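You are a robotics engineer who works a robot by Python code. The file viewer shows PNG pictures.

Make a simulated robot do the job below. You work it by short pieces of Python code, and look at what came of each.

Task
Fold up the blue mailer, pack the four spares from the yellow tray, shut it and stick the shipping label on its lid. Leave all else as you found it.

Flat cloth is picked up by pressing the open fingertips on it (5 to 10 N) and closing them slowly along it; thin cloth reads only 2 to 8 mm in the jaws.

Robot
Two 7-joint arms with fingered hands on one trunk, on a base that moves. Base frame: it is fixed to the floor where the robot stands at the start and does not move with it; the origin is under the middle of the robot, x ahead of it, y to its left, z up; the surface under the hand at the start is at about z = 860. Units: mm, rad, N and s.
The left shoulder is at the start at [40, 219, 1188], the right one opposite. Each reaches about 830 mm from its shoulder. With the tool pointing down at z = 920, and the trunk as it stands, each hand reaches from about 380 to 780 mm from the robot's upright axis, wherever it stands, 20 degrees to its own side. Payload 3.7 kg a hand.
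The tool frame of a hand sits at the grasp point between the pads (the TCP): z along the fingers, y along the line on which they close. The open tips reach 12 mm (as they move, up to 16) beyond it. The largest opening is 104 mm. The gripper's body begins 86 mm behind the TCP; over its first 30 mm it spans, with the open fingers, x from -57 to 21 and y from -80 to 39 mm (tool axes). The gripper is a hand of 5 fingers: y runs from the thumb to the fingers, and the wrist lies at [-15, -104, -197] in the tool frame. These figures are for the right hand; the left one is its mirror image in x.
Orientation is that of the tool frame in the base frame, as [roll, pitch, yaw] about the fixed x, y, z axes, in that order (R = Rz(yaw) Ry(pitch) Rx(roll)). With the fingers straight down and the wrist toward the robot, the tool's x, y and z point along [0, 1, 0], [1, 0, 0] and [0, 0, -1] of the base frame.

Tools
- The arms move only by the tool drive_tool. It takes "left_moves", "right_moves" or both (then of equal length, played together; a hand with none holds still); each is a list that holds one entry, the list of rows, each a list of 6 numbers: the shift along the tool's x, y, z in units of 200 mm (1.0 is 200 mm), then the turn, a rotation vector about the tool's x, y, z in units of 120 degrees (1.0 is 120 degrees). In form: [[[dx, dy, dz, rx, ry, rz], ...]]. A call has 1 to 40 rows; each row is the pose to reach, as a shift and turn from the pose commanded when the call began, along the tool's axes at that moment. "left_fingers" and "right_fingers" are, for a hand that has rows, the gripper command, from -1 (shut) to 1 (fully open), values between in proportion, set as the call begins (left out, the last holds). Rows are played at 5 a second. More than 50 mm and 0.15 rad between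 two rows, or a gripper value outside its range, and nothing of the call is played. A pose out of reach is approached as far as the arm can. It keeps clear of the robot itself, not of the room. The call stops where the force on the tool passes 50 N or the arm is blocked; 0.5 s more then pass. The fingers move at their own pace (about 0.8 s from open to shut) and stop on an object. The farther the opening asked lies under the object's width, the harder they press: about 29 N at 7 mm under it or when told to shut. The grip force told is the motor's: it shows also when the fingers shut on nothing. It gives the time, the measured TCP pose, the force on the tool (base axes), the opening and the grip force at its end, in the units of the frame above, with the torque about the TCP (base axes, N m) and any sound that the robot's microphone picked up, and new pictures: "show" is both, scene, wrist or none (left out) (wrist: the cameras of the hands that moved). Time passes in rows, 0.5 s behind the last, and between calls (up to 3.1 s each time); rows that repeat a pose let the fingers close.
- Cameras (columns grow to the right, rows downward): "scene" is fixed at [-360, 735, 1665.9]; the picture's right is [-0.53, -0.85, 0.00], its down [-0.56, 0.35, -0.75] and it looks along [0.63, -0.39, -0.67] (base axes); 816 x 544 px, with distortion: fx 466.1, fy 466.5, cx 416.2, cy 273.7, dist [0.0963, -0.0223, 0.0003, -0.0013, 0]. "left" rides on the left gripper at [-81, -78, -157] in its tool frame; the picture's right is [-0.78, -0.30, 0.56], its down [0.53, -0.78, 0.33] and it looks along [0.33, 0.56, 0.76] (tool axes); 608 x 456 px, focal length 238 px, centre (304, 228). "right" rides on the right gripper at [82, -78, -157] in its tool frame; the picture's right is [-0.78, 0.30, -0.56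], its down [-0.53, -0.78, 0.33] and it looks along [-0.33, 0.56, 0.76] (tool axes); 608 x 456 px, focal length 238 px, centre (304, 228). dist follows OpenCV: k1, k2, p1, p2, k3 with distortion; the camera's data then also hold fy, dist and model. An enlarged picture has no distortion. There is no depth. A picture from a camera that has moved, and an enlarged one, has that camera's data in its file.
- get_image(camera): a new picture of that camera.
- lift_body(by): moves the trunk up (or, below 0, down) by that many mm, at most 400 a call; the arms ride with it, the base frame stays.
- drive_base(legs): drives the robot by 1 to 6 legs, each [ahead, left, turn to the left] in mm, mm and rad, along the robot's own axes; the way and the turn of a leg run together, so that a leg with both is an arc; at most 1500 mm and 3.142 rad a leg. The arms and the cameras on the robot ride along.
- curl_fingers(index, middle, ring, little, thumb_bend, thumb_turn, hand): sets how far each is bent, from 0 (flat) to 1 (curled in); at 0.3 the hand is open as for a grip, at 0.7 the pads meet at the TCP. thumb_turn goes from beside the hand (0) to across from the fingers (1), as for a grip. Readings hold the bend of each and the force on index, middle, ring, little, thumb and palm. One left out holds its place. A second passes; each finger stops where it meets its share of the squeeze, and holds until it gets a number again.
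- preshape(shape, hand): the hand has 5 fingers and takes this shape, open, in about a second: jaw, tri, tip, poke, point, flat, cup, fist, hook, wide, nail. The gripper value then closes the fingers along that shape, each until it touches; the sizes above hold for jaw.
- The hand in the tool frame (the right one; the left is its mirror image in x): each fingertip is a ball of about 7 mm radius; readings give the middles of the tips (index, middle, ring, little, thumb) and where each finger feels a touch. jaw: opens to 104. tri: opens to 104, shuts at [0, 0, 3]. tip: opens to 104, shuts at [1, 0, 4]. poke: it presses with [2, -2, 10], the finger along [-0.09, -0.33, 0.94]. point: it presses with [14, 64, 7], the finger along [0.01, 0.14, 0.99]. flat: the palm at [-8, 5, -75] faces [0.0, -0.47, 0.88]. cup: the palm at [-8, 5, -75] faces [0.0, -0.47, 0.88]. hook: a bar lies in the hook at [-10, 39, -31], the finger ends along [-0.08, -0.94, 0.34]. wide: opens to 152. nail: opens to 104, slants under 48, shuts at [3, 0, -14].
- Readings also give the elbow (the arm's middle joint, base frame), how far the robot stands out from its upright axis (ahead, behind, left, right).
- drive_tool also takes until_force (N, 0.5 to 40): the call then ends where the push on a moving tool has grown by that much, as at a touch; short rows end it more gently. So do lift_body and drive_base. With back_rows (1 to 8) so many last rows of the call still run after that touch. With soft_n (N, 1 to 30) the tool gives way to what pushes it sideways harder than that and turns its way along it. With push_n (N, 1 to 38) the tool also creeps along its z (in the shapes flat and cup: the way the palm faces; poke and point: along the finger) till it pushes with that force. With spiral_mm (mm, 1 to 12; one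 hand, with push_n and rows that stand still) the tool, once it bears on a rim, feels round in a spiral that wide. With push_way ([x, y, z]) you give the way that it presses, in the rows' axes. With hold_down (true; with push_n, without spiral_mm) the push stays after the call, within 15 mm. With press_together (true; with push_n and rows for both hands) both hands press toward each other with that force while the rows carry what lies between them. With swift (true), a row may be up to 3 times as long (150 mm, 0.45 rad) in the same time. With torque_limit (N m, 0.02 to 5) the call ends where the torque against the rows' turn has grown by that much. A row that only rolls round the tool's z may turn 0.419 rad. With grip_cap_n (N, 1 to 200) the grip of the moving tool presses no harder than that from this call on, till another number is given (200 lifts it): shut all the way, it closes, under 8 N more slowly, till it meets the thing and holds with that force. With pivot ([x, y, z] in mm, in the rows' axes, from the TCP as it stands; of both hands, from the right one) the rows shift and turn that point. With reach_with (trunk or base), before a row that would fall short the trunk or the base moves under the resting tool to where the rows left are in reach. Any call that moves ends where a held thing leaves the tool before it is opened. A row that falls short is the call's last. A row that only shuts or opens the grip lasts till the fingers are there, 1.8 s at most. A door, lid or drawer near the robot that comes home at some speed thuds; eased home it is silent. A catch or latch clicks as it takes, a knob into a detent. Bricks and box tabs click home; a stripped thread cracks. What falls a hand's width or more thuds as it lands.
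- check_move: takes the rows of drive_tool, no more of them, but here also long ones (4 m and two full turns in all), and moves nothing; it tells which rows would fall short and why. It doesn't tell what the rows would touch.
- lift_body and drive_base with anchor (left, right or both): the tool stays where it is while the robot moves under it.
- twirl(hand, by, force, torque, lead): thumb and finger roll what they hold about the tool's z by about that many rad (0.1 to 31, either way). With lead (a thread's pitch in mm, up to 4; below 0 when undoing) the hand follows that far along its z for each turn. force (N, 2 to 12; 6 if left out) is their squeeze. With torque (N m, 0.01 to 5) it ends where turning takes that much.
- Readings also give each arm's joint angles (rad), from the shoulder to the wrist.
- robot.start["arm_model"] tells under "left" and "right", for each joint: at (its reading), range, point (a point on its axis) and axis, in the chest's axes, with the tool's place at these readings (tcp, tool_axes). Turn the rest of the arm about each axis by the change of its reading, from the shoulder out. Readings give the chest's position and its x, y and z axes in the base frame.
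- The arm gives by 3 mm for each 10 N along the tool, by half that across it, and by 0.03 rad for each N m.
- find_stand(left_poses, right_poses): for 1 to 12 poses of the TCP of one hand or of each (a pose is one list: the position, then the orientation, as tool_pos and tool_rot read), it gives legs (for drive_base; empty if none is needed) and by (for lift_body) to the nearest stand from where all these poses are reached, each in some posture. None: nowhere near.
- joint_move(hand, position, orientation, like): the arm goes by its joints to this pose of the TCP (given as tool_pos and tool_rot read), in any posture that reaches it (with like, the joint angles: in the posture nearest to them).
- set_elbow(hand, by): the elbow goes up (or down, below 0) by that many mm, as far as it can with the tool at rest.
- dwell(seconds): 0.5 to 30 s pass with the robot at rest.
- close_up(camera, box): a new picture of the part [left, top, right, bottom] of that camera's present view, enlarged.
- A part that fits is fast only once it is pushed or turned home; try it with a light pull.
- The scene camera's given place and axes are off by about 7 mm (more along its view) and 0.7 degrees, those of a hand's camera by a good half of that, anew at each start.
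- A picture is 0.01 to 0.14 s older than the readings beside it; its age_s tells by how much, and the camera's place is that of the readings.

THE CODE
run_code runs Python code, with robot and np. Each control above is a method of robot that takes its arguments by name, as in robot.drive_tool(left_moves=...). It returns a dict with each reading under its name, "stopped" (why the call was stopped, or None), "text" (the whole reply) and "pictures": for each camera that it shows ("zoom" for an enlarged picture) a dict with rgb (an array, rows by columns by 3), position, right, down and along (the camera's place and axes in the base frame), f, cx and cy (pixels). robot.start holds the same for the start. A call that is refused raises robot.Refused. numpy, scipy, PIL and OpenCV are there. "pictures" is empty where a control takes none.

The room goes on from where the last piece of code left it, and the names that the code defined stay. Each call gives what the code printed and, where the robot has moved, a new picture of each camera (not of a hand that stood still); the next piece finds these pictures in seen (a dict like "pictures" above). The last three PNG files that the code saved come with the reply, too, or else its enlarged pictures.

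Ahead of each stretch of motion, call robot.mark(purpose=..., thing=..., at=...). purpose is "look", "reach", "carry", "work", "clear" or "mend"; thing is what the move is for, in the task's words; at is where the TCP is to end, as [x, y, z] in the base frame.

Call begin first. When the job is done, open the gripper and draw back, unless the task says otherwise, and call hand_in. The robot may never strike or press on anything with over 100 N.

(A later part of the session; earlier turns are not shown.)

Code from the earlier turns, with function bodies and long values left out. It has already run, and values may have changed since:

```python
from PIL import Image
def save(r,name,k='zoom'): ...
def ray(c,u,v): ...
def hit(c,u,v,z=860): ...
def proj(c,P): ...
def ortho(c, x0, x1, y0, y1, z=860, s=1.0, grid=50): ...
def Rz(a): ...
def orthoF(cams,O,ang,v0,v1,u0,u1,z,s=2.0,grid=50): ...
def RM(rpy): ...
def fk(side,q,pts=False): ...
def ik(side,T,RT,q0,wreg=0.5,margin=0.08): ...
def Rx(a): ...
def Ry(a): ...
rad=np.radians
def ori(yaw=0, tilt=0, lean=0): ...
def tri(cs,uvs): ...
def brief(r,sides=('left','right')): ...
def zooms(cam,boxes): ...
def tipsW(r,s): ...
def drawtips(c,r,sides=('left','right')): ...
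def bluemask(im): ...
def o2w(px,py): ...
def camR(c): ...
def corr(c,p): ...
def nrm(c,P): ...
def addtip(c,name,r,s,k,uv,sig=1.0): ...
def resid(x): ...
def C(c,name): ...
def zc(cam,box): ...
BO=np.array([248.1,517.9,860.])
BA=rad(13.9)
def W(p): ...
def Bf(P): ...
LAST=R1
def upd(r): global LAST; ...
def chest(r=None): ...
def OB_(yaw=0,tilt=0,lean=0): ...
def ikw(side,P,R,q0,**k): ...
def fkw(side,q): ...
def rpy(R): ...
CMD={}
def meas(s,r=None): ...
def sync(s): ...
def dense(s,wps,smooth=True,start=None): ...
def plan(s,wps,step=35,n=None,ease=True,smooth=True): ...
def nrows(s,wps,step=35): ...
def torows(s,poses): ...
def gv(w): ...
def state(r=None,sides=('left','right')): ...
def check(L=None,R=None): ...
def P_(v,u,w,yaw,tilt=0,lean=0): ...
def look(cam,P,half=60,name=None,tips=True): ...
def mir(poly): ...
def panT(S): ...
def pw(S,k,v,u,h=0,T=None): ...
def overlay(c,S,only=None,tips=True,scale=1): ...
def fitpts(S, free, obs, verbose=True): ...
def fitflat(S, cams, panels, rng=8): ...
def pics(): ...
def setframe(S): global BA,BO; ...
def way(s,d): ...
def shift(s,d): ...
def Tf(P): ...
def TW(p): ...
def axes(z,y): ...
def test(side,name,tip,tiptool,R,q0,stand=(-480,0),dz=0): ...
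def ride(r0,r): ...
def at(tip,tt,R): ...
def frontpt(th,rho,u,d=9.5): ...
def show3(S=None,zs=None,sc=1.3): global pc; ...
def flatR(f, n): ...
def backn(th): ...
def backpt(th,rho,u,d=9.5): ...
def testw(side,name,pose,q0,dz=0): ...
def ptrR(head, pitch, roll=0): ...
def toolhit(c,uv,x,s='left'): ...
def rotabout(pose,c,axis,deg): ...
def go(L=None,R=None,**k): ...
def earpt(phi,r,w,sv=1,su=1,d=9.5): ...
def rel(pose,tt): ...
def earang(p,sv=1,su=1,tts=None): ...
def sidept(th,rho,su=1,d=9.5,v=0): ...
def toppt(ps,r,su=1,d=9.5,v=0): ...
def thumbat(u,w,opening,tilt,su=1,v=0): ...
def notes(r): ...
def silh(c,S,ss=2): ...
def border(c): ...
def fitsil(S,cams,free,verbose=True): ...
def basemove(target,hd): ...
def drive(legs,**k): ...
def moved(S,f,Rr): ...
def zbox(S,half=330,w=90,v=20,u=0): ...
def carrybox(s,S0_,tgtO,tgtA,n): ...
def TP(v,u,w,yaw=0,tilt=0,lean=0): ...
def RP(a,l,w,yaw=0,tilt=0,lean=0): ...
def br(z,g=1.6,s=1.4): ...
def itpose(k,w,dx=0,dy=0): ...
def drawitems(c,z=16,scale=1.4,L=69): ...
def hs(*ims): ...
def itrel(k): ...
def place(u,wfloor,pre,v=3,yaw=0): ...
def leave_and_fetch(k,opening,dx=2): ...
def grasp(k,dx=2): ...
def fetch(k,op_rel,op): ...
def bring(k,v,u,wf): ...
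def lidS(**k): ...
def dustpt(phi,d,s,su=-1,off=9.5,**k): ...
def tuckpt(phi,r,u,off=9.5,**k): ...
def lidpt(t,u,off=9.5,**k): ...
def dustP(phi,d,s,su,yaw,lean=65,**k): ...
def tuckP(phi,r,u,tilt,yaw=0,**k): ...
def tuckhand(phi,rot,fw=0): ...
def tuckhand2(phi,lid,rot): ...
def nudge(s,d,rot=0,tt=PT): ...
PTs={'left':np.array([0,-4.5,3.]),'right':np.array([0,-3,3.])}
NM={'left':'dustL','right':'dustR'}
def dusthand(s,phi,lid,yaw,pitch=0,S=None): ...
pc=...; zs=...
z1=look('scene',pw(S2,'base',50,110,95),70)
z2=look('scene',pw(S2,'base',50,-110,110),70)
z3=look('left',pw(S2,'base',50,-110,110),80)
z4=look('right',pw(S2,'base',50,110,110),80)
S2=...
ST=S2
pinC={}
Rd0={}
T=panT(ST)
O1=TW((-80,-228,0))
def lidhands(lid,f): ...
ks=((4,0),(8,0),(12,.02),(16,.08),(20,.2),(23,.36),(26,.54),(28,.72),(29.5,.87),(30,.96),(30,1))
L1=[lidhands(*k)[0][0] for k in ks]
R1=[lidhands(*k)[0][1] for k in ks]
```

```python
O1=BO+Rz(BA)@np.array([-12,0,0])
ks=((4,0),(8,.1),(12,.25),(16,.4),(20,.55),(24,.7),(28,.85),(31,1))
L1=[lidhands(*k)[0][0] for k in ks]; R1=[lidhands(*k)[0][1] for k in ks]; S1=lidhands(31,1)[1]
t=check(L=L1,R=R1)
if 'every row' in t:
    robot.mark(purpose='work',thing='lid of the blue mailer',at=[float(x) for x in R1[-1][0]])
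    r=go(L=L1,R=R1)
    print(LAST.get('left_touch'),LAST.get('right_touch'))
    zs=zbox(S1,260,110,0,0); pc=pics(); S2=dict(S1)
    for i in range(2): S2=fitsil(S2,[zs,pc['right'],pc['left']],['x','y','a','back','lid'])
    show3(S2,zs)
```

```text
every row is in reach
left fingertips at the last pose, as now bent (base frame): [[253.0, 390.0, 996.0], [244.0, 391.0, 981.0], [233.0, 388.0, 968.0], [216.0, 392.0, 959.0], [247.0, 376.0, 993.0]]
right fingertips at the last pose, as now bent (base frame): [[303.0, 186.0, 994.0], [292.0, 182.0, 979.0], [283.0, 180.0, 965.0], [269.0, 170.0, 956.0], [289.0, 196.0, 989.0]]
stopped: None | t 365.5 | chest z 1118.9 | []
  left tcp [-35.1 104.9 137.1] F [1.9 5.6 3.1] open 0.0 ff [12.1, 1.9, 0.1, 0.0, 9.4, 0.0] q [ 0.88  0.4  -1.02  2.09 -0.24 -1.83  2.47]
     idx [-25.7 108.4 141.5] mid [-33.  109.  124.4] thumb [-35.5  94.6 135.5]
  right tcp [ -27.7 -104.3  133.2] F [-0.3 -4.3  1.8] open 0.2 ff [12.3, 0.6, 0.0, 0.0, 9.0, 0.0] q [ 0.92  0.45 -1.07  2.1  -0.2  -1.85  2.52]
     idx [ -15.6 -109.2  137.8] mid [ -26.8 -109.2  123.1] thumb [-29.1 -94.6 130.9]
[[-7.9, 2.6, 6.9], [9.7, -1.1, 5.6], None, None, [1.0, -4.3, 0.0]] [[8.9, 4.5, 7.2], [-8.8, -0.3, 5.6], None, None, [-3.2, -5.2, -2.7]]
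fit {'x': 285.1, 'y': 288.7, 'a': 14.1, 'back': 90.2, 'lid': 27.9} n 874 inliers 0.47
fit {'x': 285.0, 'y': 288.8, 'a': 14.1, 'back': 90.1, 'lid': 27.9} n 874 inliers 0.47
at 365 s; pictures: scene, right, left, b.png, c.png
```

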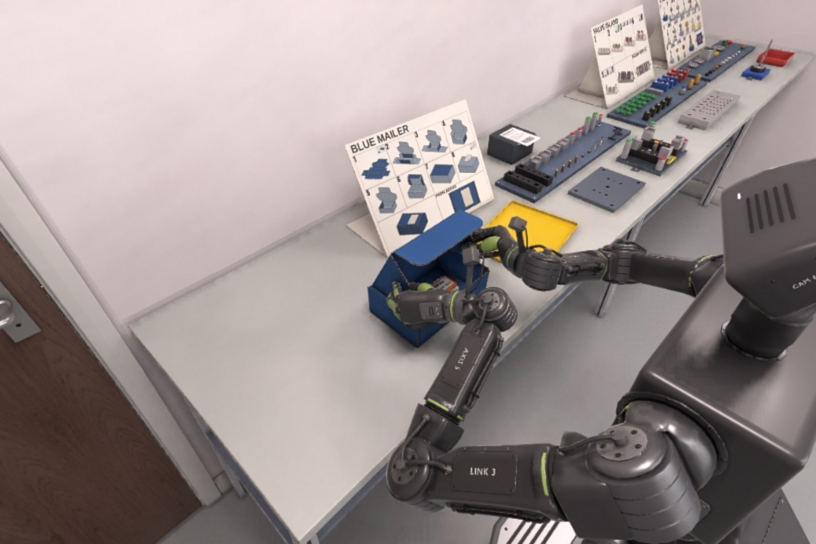

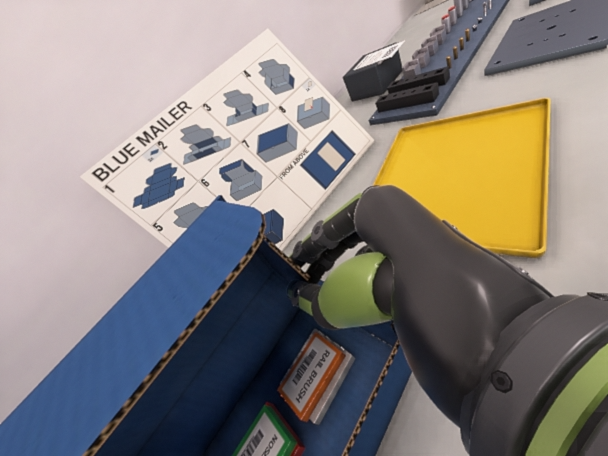

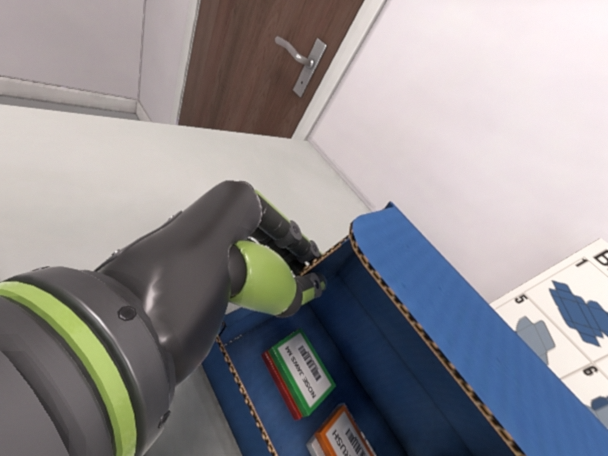

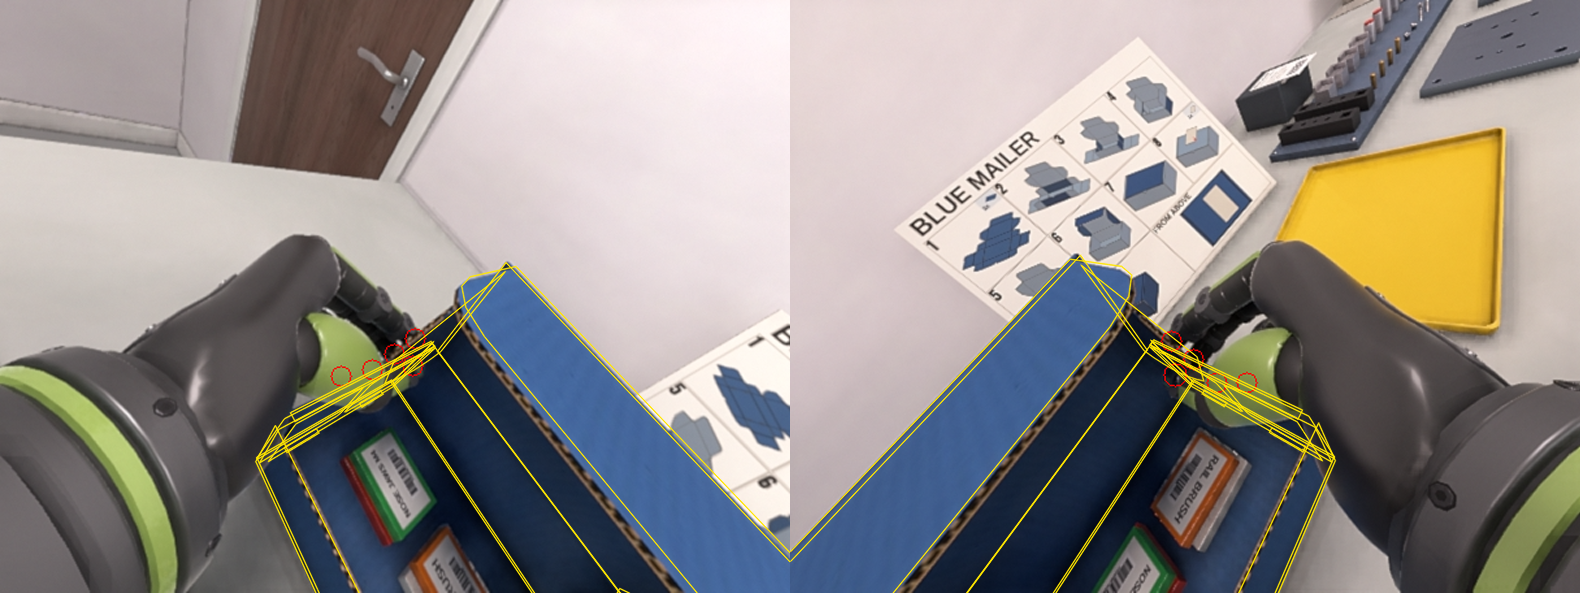

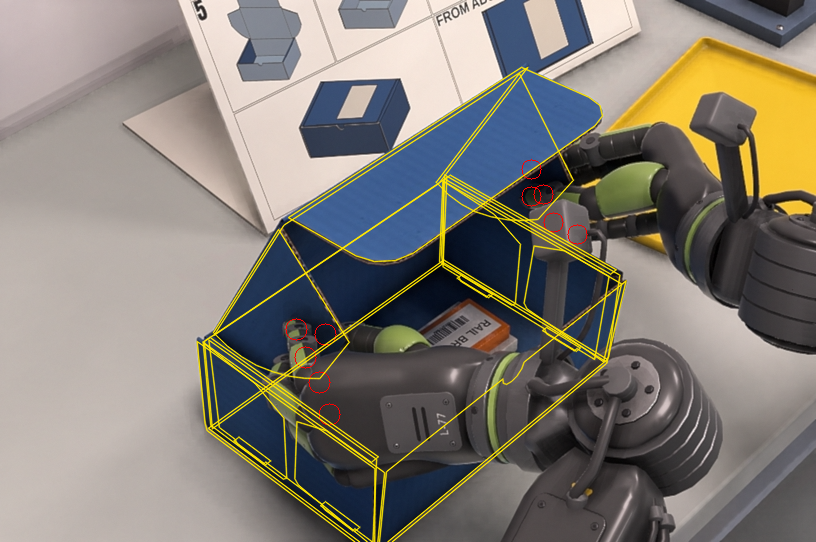

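```python
ST=S2; setframe(ST); state()
z1=look('scene',pw(ST,'base',50,110,85),60); z2=look('scene',pw(ST,'base',30,-110,85),70)
z3=look('left',pw(ST,'base',10,-108,85),70); z4=look('right',pw(ST,'base',10,108,85),70)
Image.fromarray(hs(br(z1,1.4,1),br(z2,1.8,1))).save('a.png')
Image.fromarray(hs(br(z3,2.2,1.3),br(z4,2.2,1.3))).save('b.png')
for s in NM:
    P,R=meas(s); print(s,[np.round(Bf(P+R@np.array(t_))).tolist() for t_ in LAST[s+'_fingertips']],LAST[s+'_ft_torque'])
```

```text
stopped: None | t 365.5 | chest z 1118.9 | []
  left tcp [-15.8 107.3 137.1] F [2.1 5.6 3.1] open 0.0 ff [12.1, 1.9, 0.1, 0.0, 9.4, 0.0] q [ 0.88  0.4  -1.02  2.09 -0.24 -1.83  2.47]
     idx [ -6.2 110.4 141.5] mid [-13.5 111.4 124.4] thumb [-16.6  97.  135.5]
  right tcp [ -17.6 -102.   133.2] F [-0.5 -4.3  1.8] open 0.2 ff [12.3, 0.6, 0.0, 0.0, 9.0, 0.0] q [ 0.92  0.45 -1.07  2.1  -0.2  -1.85  2.52]
     idx [  -5.7 -107.5  137.8] mid [ -16.9 -107.   123.1] thumb [-18.5 -92.3 130.9]
left [[-6.0, 110.0, 142.0], [-13.0, 111.0, 124.0], [-25.0, 112.0, 112.0], [-42.0, 120.0, 102.0], [-17.0, 97.0, 135.0]] [0.06, -0.19, 0.23]
right [[-6.0, -107.0, 138.0], [-17.0, -107.0, 123.0], [-29.0, -104.0, 107.0], [-43.0, -114.0, 99.0], [-18.0, -92.0, 131.0]] [0.06, -0.15, -0.24]
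at 365 s; pictures: a.png, b.png
```

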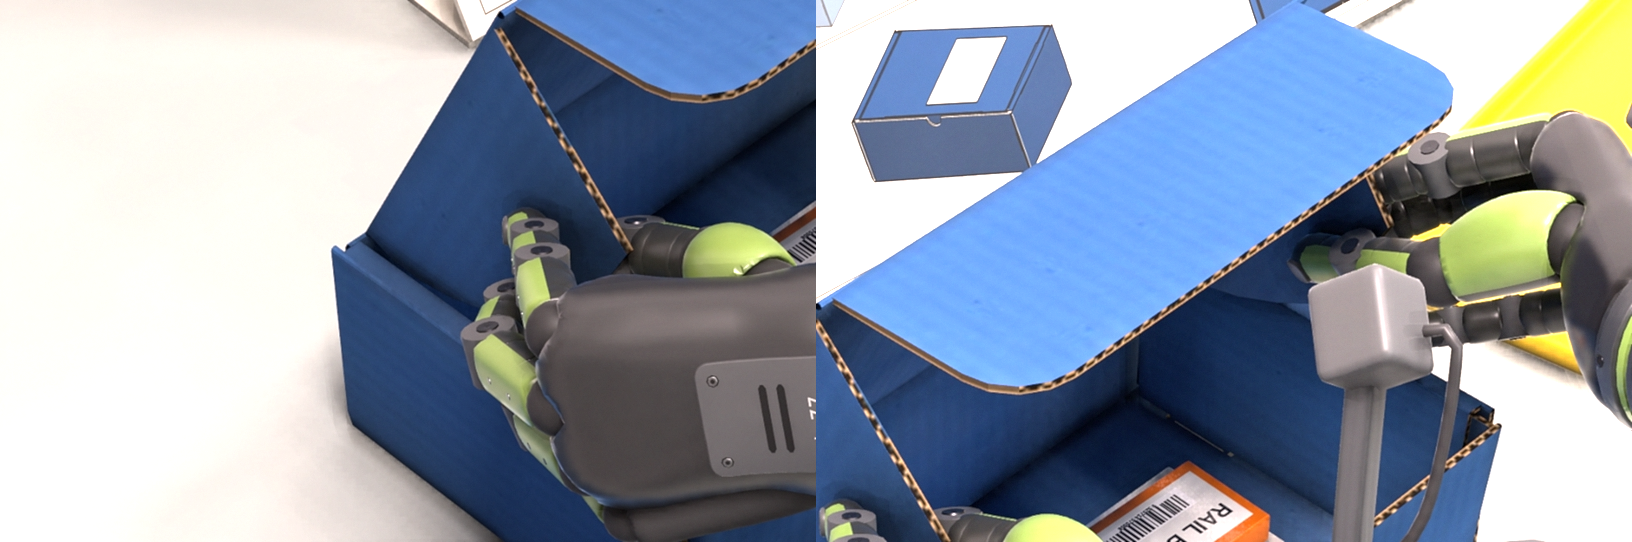

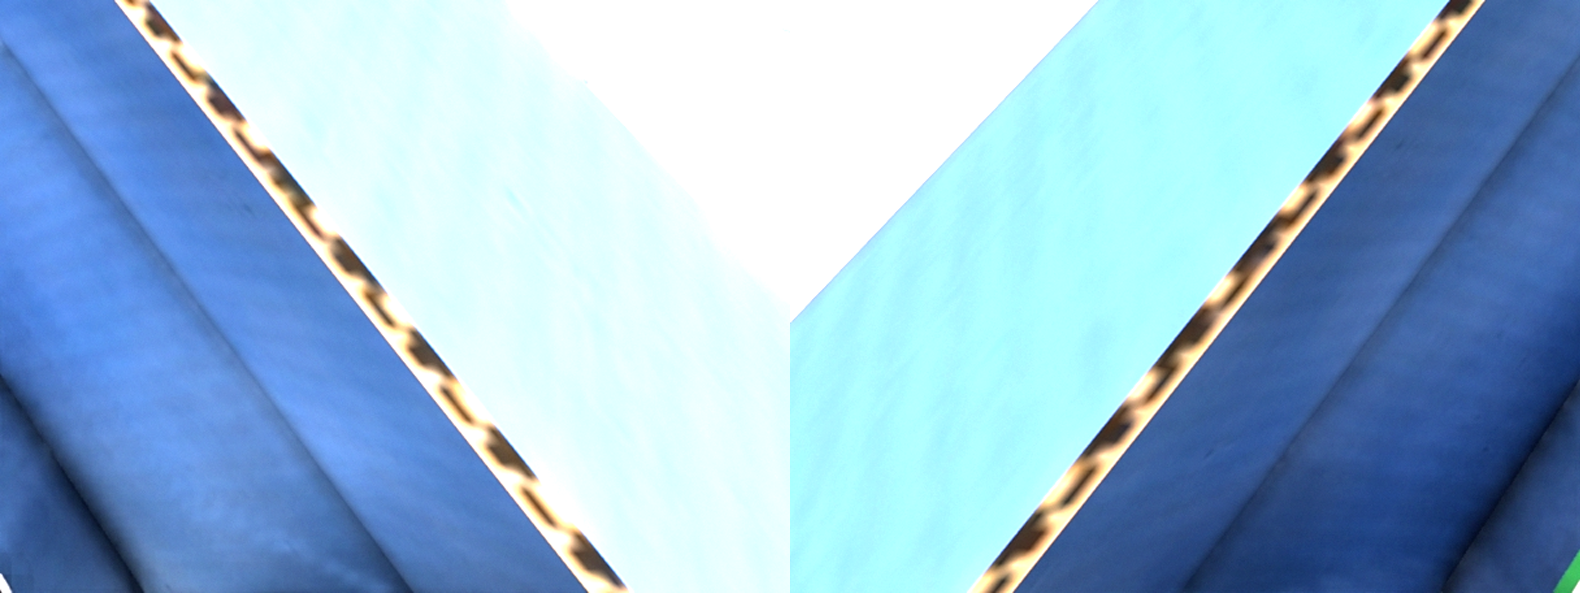

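```python
ST.update(dustL=88,dustR=88,tuck=58.5)
TH70=np.array([0,-43.4,3.0]); TF70=np.array([-3,43,4.])
robot.mark(purpose='work',thing="lid's side flaps",at=[float(x) for x in shift('right',(0,-8,0))[0]])
r=go(L=[shift('left',(0,4,-.5)),shift('left',(0,8,-1.5))],R=[shift('right',(0,-4,-.5)),shift('right',(0,-8,-1))])
hovT=at(tuckpt(58.5,46,5,9.5+12),TH70,OB_(0,0,0))
Rr0=CMD['right'][1]; p0=Bf(CMD['right'][0])
wR=[(W(p0+[-38,-4,9]),Rr0),P_(-64,-176,176,-50,0,52),P_(-36,-168,262,-18,0,22),P_(0,-62,268,0,0,4),hovT]
R1=[CMD['right']]*2+plan('right',wR,step=42); t=check(R=R1); print(len(R1),np.round(Bf(hovT[0])))
print('left cam',np.round(rel(meas('left'),(-81,-78,-157))),'right cam',np.round(rel(hovT,(82,-78,-157))))
if 'every row' in t and not r['stopped']:
    robot.mark(purpose='reach',thing='lid of the blue mailer',at=[float(x) for x in hovT[0]])
    r=go(R=R1,rw=70)
    zs=zbox(ST,260,110,0,0); pc=pics(); S2=dict(ST)
    for i in range(2): S2=fitsil(S2,[zs,pc['right'],pc['left']],['x','y','a','back','lid','tuck'])
    show3(S2,zs)
```

```text
stopped: None | t 366.4 | chest z 1119.0 | []
  left tcp [-15.7 114.8 135.3] F [0.8 1.6 3.4] open 0.0 ff [10.6, 1.2, 0.1, 0.0, 9.8, 0.0] q [ 0.87  0.43 -1.01  2.1  -0.23 -1.81  2.47]
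     idx [ -8.6 115.8 140.5] mid [-15.6 117.5 123. ] thumb [-17.6 103.7 134.1]
  right tcp [ -18.5 -108.5  130.2] F [-0.4 -3.2  0.9] open 0.0 ff [9.4, 0.8, 0.0, 0.0, 7.5, 0.0] q [ 0.93  0.48 -1.08  2.11 -0.18 -1.84  2.54]
     idx [ -10.  -113.1  133.8] mid [ -17.8 -113.5  120.1] thumb [-19.5 -98.9 127.9]
every row is in reach
right fingertips at the last pose, as now bent (base frame): [[293.0, 301.0, 1095.0], [295.0, 285.0, 1097.0], [294.0, 266.0, 1100.0], [301.0, 253.0, 1112.0], [280.0, 291.0, 1097.0]]
22 [  5.   5. 242.]
left cam [-147.   84.  273.] right cam [-73.  87. 399.]
stopped: None | t 373.1 | chest z 1120.2 | []
  left tcp [-15.9 113.3 132.6] F [-0.8 -0.2  3.5] open 0.0 ff [9.6, 1.1, 0.0, 0.1, 10.0, 0.1] q [ 0.88  0.43 -1.02  2.1  -0.22 -1.82  2.47]
     idx [ -8.3 113.9 137.8] mid [-15.8 116.1 120.3] thumb [-17.3 100.3 132.9]
  right tcp [  4.3   5.4 238.7] F [ 0.5  0.6 -0.5] open 69.0 ff [0.1, 0.0, 0.1, 0.0, 0.0, 0.1] q [ 1.7   0.17 -1.15  1.32  1.   -1.71  0.99]
     idx [ 46.3  11.7 234.6] mid [ 46.   -5.  234.9] thumb [-38.4   5.1 235.1]
fit {'x': 284.0, 'y': 287.6, 'a': 13.6, 'back': 89.8, 'lid': 30.1, 'tuck': 58.4} n 721 inliers 0.47
fit {'x': 283.9, 'y': 287.6, 'a': 13.6, 'back': 89.7, 'lid': 30.4, 'tuck': 58.0} n 721 inliers 0.48
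at 373 s; pictures: scene, right, left, b.png, c.png
```

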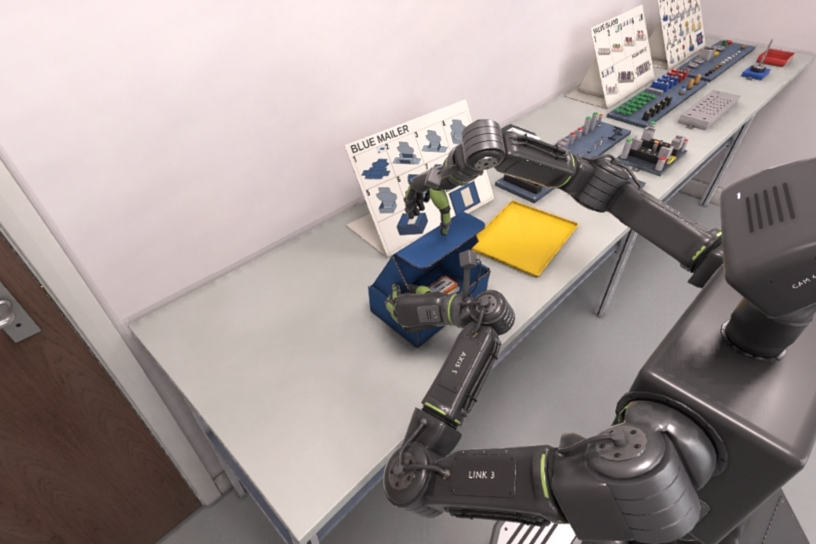

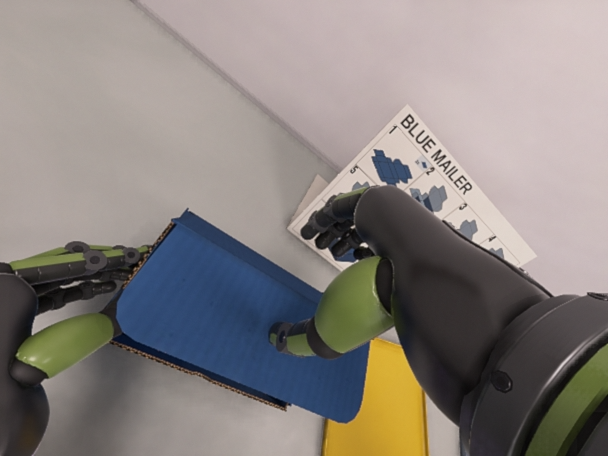

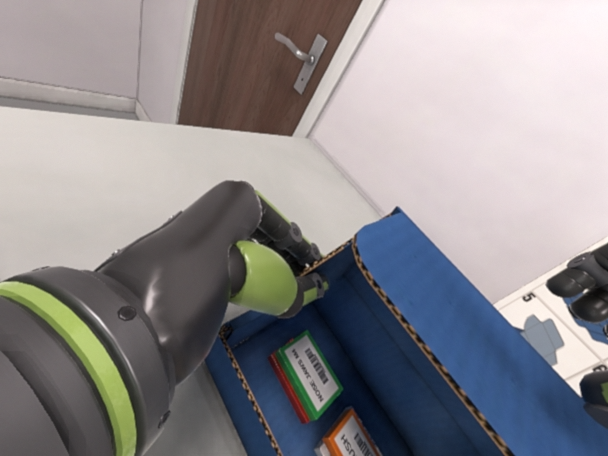

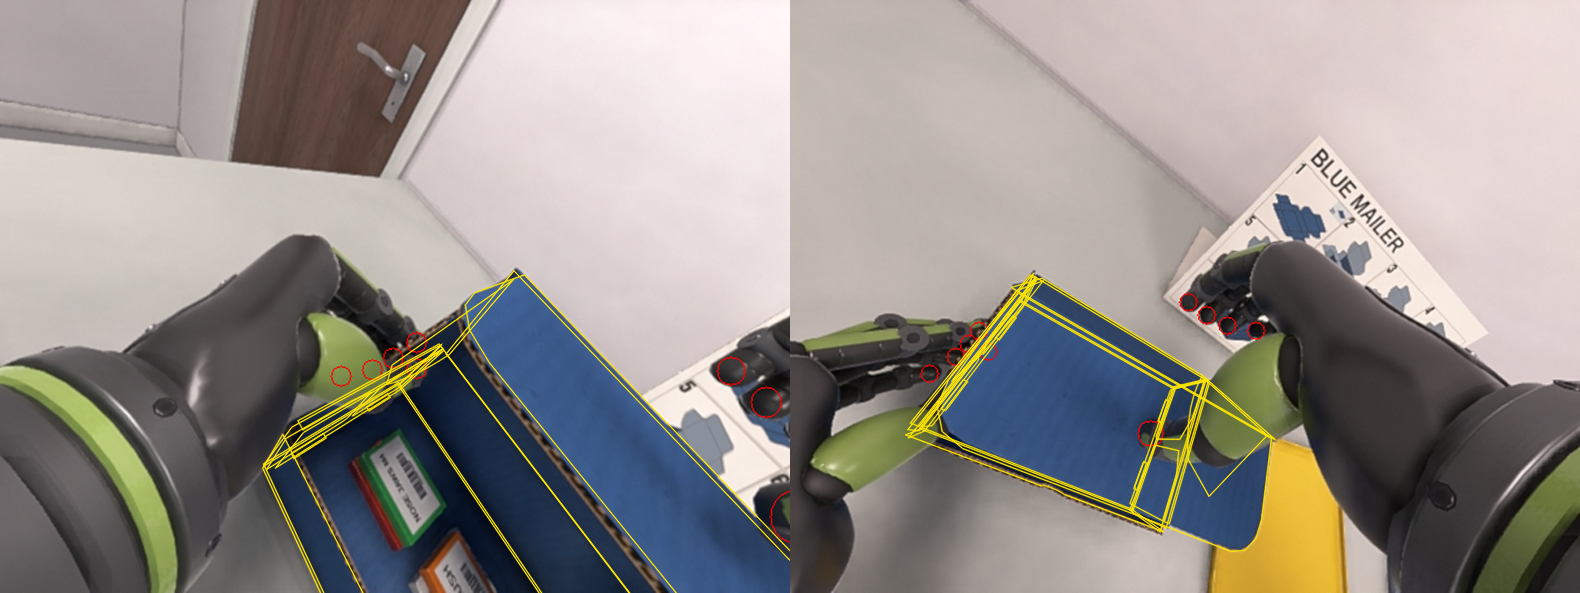

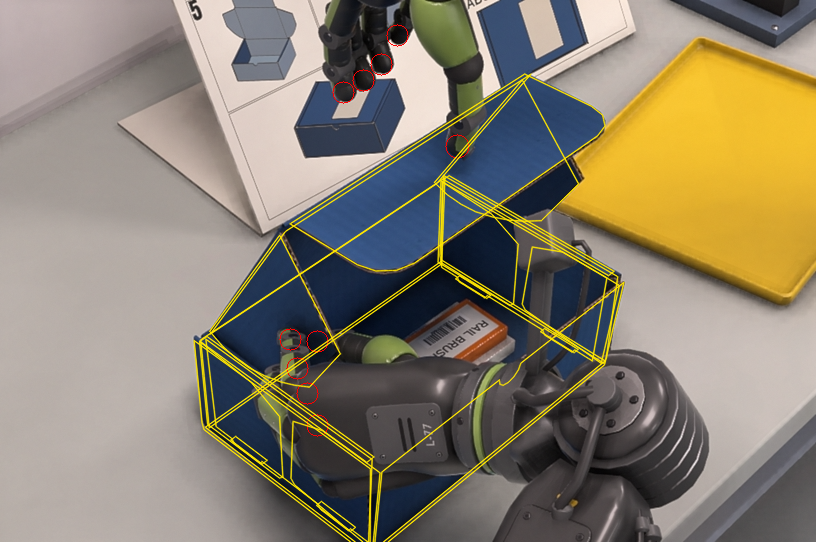

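```python
ST=S2; setframe(ST)
def thP(lid,phi,r,tilt=0,u=5): return at(tuckpt(phi,r,u,9.5,lid=lid),TH70,OB_(0,tilt,0))
w=thP(30.5,67,46)
robot.mark(purpose='work',thing='lid of the blue mailer',at=[float(x) for x in w[0]])
r=go(R=plan('right',[w],n=3))
sync('left'); Rl0=CMD['left'][1]; p0=Bf(CMD['left'][0])
wL=[(W(p0+[-40,4,9]),Rl0),P_(-62,178,160,52,0,-54)]
L1=[CMD['left']]*2+plan('left',wL,step=40); t=check(L=L1)
if 'every row' in t and not r['stopped']:
    robot.mark(purpose='clear',thing="lid's left side flap",at=[float(x) for x in wL[-1][0]])
    r=go(L=L1,lw=60)
    zs=zbox(ST,260,110,0,0); pc=pics(); S2=lidS(tuck=66)
    for i in range(2): S2=fitsil(S2,[zs,pc['right'],pc['left']],['x','y','a','back','lid','tuck'])
    show3(S2,zs); print(LAST.get('right_touch'))
```

```text
stopped: None | t 374.1 | chest z 1120.3 | []
  left tcp [-15.  115.5 132. ] F [-0.4  0.3  2.6] open 0.0 ff [9.5, 0.9, 0.0, 0.0, 10.2, 0.2] q [ 0.88  0.43 -1.02  2.1  -0.22 -1.82  2.47]
     idx [ -7.4 116.1 137.2] mid [-14.9 118.3 119.7] thumb [-16.3 102.5 132.3]
  right tcp [ -1.4   3.4 221.2] F [0.3 0.7 1.5] open 69.2 ff [0.0, 0.1, 0.1, 0.0, 1.2, 0.1] q [ 1.66  0.19 -1.16  1.39  0.97 -1.72  1.04]
     idx [ 40.7   9.2 217.3] mid [ 40.3  -7.5 217.7] thumb [-44.1   3.5 217.4]
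every row is in reach
left fingertips at the last pose, as now bent (base frame): [[191.0, 444.0, 1025.0], [181.0, 448.0, 1009.0], [168.0, 451.0, 999.0], [151.0, 461.0, 993.0], [181.0, 432.0, 1020.0]]
stopped: None | t 377.7 | chest z 1119.5 | []
  left tcp [-60.6 177.2 160.3] F [ 0.8 -0.7  0.7] open 60.3 ff [0.0, 0.1, 0.0, 0.0, 0.1, 0.1] q [ 0.87  0.77 -0.73  2.34  0.35 -1.68  2.17]
     idx [-32.6 201.7 162.4] mid [-40.8 208.1 149. ] thumb [-81.8 145.5 159.2]
  right tcp [ -1.7   3.9 220.3] F [-0.5 -0.1  0.5] open 69.3 ff [0.1, 0.0, 0.1, 0.0, 1.0, 0.1] q [ 1.66  0.19 -1.16  1.39  0.97 -1.72  1.04]
     idx [ 40.4   9.7 216.3] mid [ 40.   -7.  216.8] thumb [-44.4   4.  216.6]
fit {'x': 284.9, 'y': 287.1, 'a': 13.2, 'back': 91.3, 'lid': 28.3, 'tuck': 66.0} n 715 inliers 0.57
fit {'x': 285.1, 'y': 287.1, 'a': 13.1, 'back': 91.5, 'lid': 28.0, 'tuck': 66.4} n 715 inliers 0.57
[None, None, None, None, [3.1, -47.1, 11.4]]
at 378 s; pictures: scene, right, left, b.png, c.png
```

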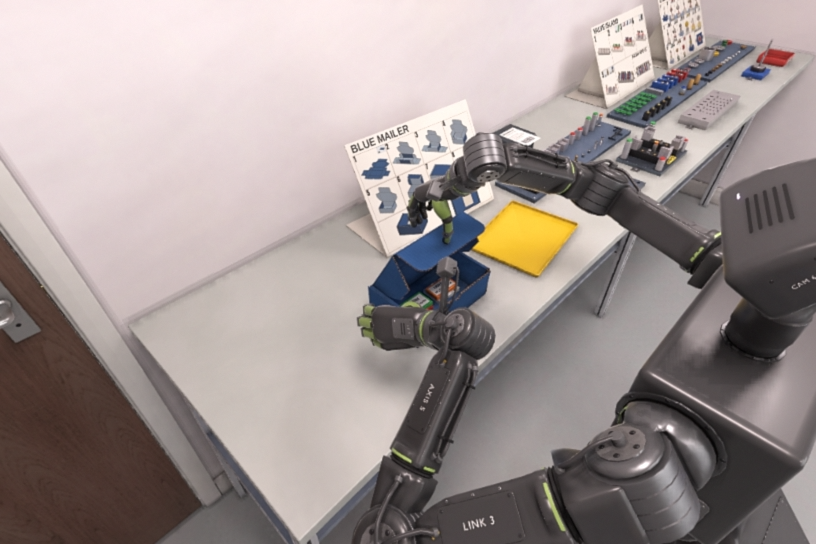

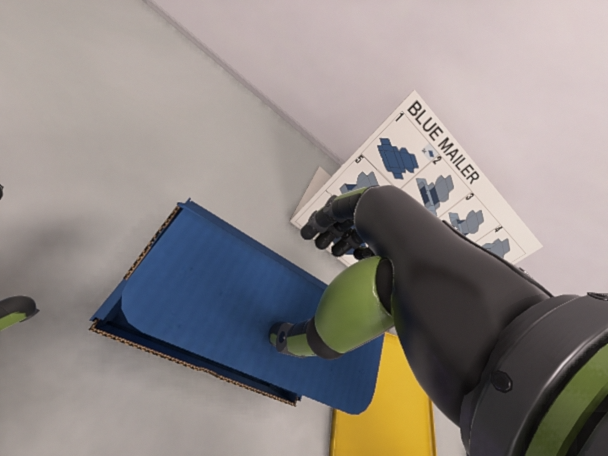

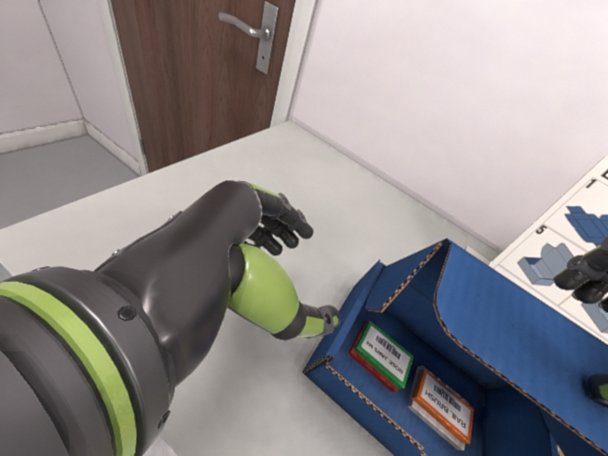

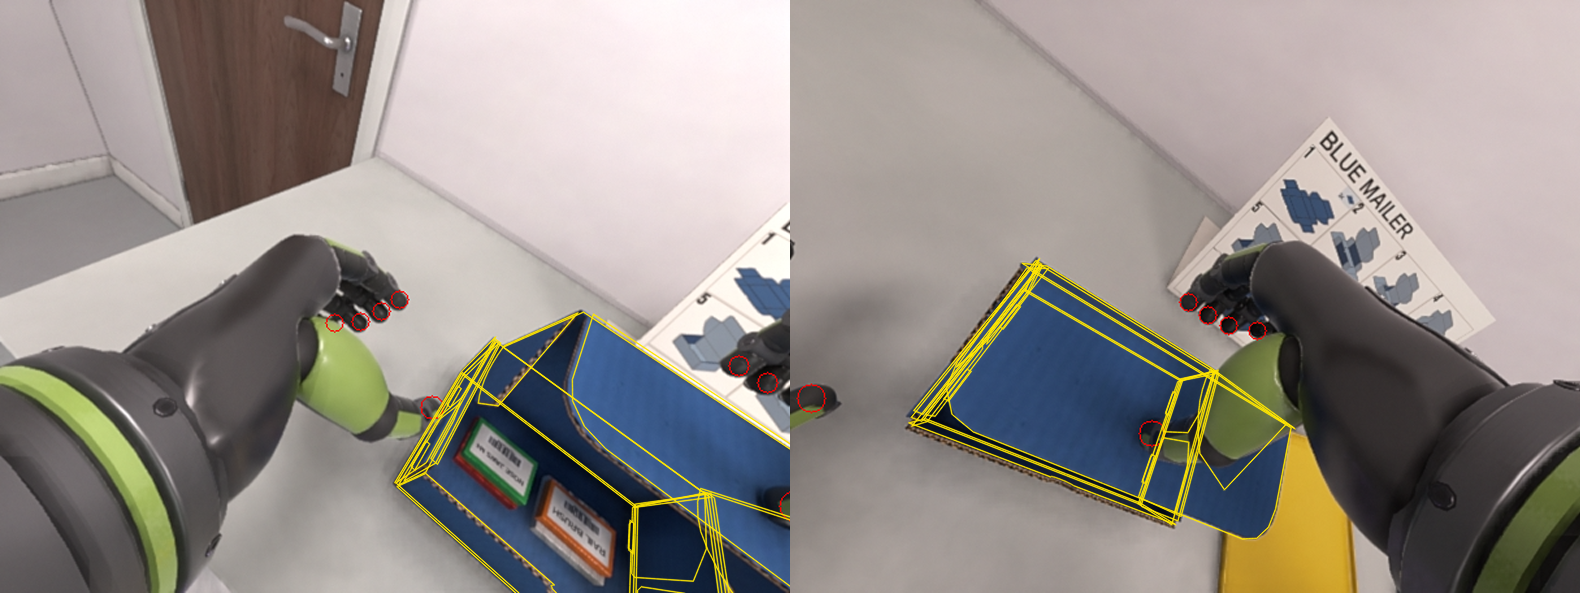

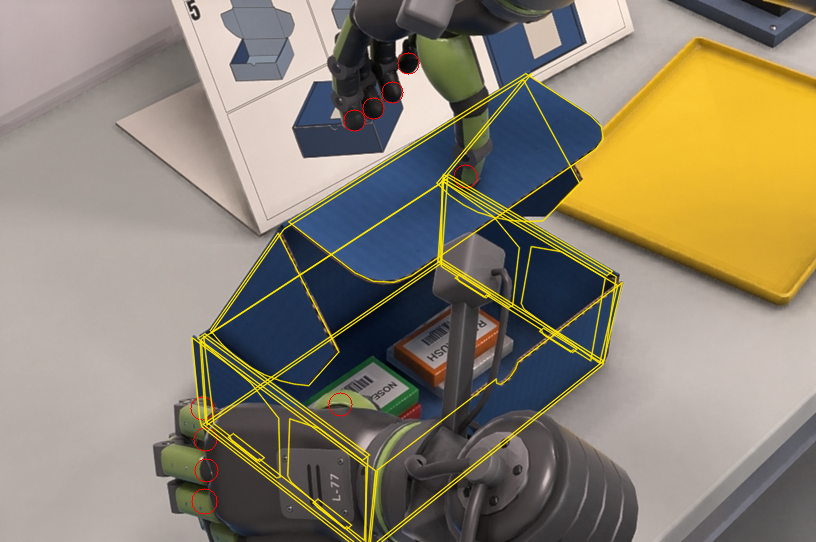

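```python
ST=S2; ST.update(back=90.8,lid=28.7); setframe(ST)
IL=np.array([-6,59,3.]); Rs=OB_(-65,8,0)
wL=[P_(-22,216,176,6,4,-30),P_(46,172,152,-44,8,-6),at((101,52,112),IL,Rs),at((94,44,50),IL,Rs)]
print('stop: thumb',np.round(rel(wL[-1],(0,-60,2))),'little',np.round(rel(wL[-1],(43,57,-19))),'cam',np.round(rel(wL[-1],(-81,-78,-157))),'palm',np.round(rel(wL[-1],(8,5,-75))))
L1=plan('left',wL,step=42); n=len(L1)
wR=[thP(35,69,46),thP(42,71,45),thP(49,73,44),thP(54.5,74,43)]
k0=int(n*.3); k1=int(n*.8)
R1=[CMD['right']]*k0+plan('right',wR,n=k1-k0); R1+=[R1[-1]]*(n-len(R1))
dmin=min(np.linalg.norm(rel(a,(-81,-78,-157))-rel(b,(82,-78,-157))) for a,b in zip(L1,R1)); print(n,'camera gap',round(dmin))
print('fingers',np.round(rel(wR[-1],TF70)),'lid there',np.round(lidpt(45,0,9.5,lid=54.5)),np.round(lidpt(60,0,9.5,lid=54.5)))
t=check(L=L1,R=R1)
```

```text
stop: thumb [ 50. 153.  34.] little [136.  69.  72.] cam [-41. 155. 189.] palm [ 80. 108. 120.]
24 camera gap 117
fingers [ -1.   2. 147.] lid there [ -5.   0. 150.] [  7.   0. 141.]
every row is in reach
left fingertips at the last pose, as now bent (base frame): [[353.0, 366.0, 905.0], [366.0, 376.0, 905.0], [379.0, 386.0, 909.0], [392.0, 394.0, 921.0], [312.0, 428.0, 896.0]]
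right fingertips at the last pose, as now bent (base frame): [[282.0, 296.0, 1008.0], [285.0, 279.0, 1008.0], [289.0, 264.0, 1012.0], [293.0, 249.0, 1026.0], [200.0, 271.0, 1009.0]]
at 378 s; pictures: scene
```

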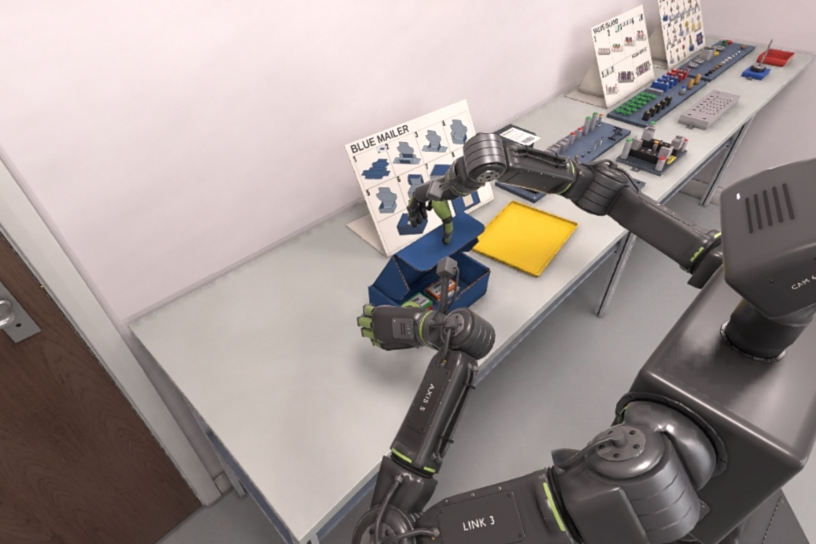

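```python
L1=plan('left',wL[:3],step=42); n=len(L1); k0=int(n*.36)
R1=[CMD['right']]*k0+plan('right',wR,n=n-k0)
print(n,round(min(np.linalg.norm(rel(a,(-81,-78,-157))-rel(b,(82,-78,-157))) for a,b in zip(L1,R1))))
robot.mark(purpose='work',thing='lid of the blue mailer',at=[float(x) for x in wR[-1][0]])
r=go(L=L1,R=R1,lw=104)
zs=zbox(ST,240,90,0,0); pc=pics(); S2=lidS(tuck=73,lid=54)
for i in range(2): S2=fitsil(S2,[zs,pc['right'],pc['left']],['x','y','a','back','lid','tuck','front'])
show3(S2,zs); print(LAST.get('right_touch'))
```

```text
22 117
stopped: None | t 382.7 | chest z 1122.1 | []
  left tcp [ 82.1 105.1 104.9] F [ 0.3 -0.3  0.2] open 95.3 ff [0.0, 0.1, 0.0, 0.0, 0.0, 0.0] q [ 1.36  0.3  -0.84  0.82  1.5  -1.33 -0.8 ]
     idx [101.5  49.1 109.2] mid [116.4  56.6 108.5] thumb [ 57.7 157.9  96.3]
  right tcp [-42.8   4.8 153.5] F [0.7 0.4 3. ] open 70.4 ff [1.8, 1.4, 0.2, 0.0, 2.2, 0.0] q [ 1.54  0.28 -1.24  1.67  0.92 -1.73  1.24]
     idx [ -1.8  10.5 149.7] mid [ -1.1  -6.  150.1] thumb [-84.6   5.1 150.8]
fit {'x': 286.2, 'y': 286.9, 'a': 12.6, 'back': 91.9, 'lid': 52.2, 'tuck': 77.6, 'front': 85.6} n 513 inliers 0.57
fit {'x': 286.2, 'y': 287.0, 'a': 12.6, 'back': 91.9, 'lid': 52.2, 'tuck': 77.6, 'front': 85.5} n 513 inliers 0.58
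[[5.9, 38.4, 8.1], [-10.9, 41.0, 10.7], None, None, [0.3, -37.7, 8.6]]
at 385 s; pictures: scene, right, left, b.png, c.png
```

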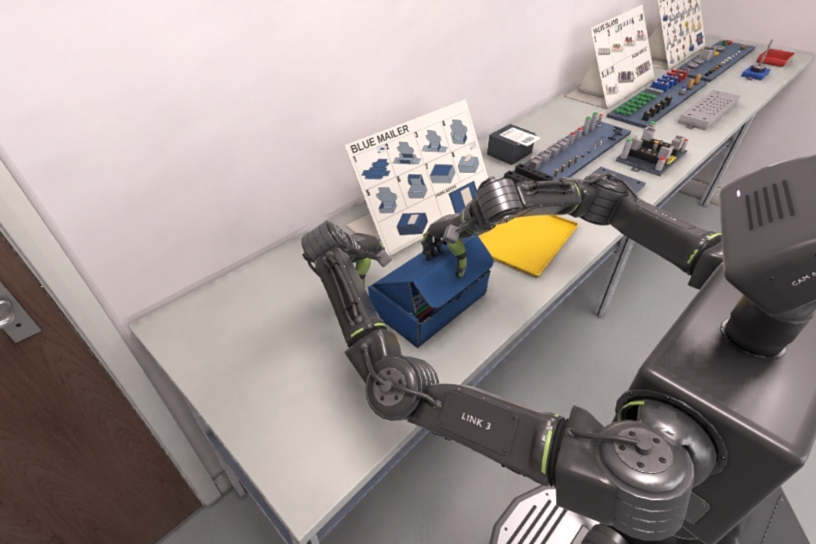

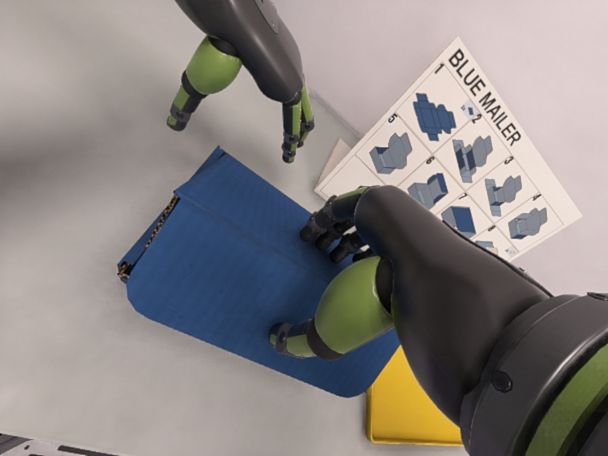

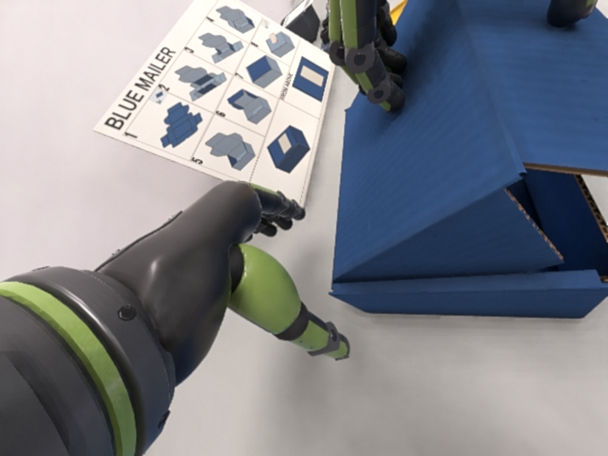

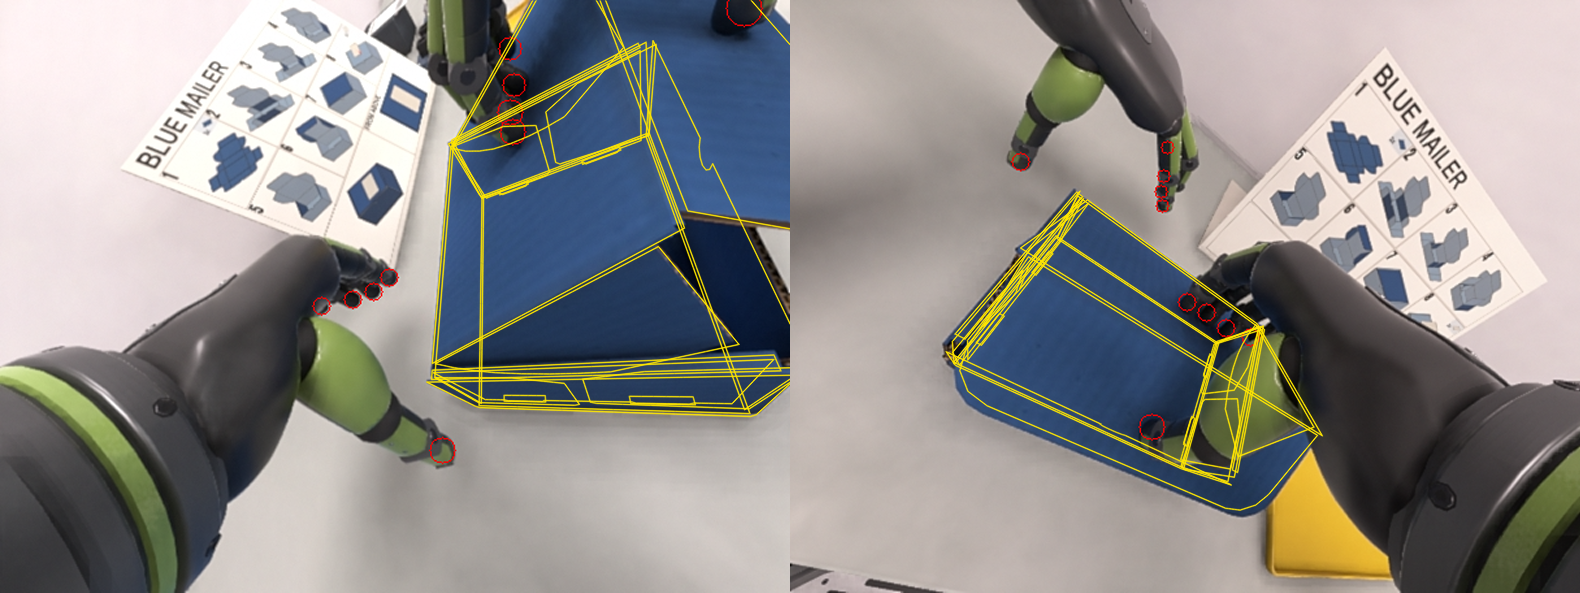

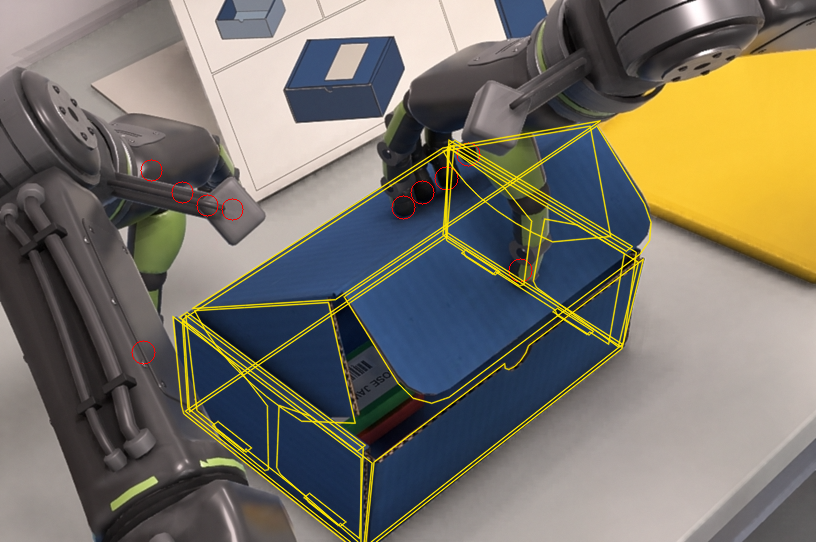

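```python
ST=S2; ST['tuck']=74; setframe(ST); Rs=OB_(-65,8,0)
wL=[at((94,46,72),IL,Rs),at((90,44,46),IL,Rs),at((85.5,43,42),IL,Rs)]
robot.mark(purpose='reach',thing='back wall of the blue mailer',at=[float(x) for x in wL[-1][0]])
r=go(L=plan('left',wL,n=6))
print(LAST.get('left_touch'))
zs=zbox(ST,240,90,0,0); pc=pics(); S2=dict(ST)
S2=fitsil(S2,[zs,pc['right'],pc['left']],['x','y','a','back','lid','front'])
show3(S2,zs)
```

```text
stopped: None | t 386.9 | chest z 1122.2 | []
  left tcp [67.3 99.5 41.9] F [4.6 0.6 5.9] open 95.9 ff [7.3, 0.0, 0.1, 0.0, 0.0, 0.1] q [ 1.2   0.34 -0.83  0.94  1.47 -1.22 -0.79]
     idx [88.8 42.8 49.2] mid [102.1  51.6  46.5] thumb [ 42.2 151.9  32.3]
  right tcp [-44.8   2.6 152.6] F [-0.7  0.4  1.8] open 68.5 ff [0.5, 0.0, 0.1, 0.0, 1.9, 0.0] q [ 1.53  0.27 -1.24  1.67  0.92 -1.73  1.24]
     idx [ -4.4   9.5 147. ] mid [ -4.9  -7.9 148.6] thumb [-88.3   2.2 150. ]
[[-12.6, 44.1, -35.2], None, None, None, None]
fit {'x': 286.0, 'y': 288.1, 'a': 13.4, 'back': 92.9, 'lid': 51.9, 'front': 83.3} n 534 inliers 0.55
at 389 s; pictures: scene, left, b.png, c.png
```

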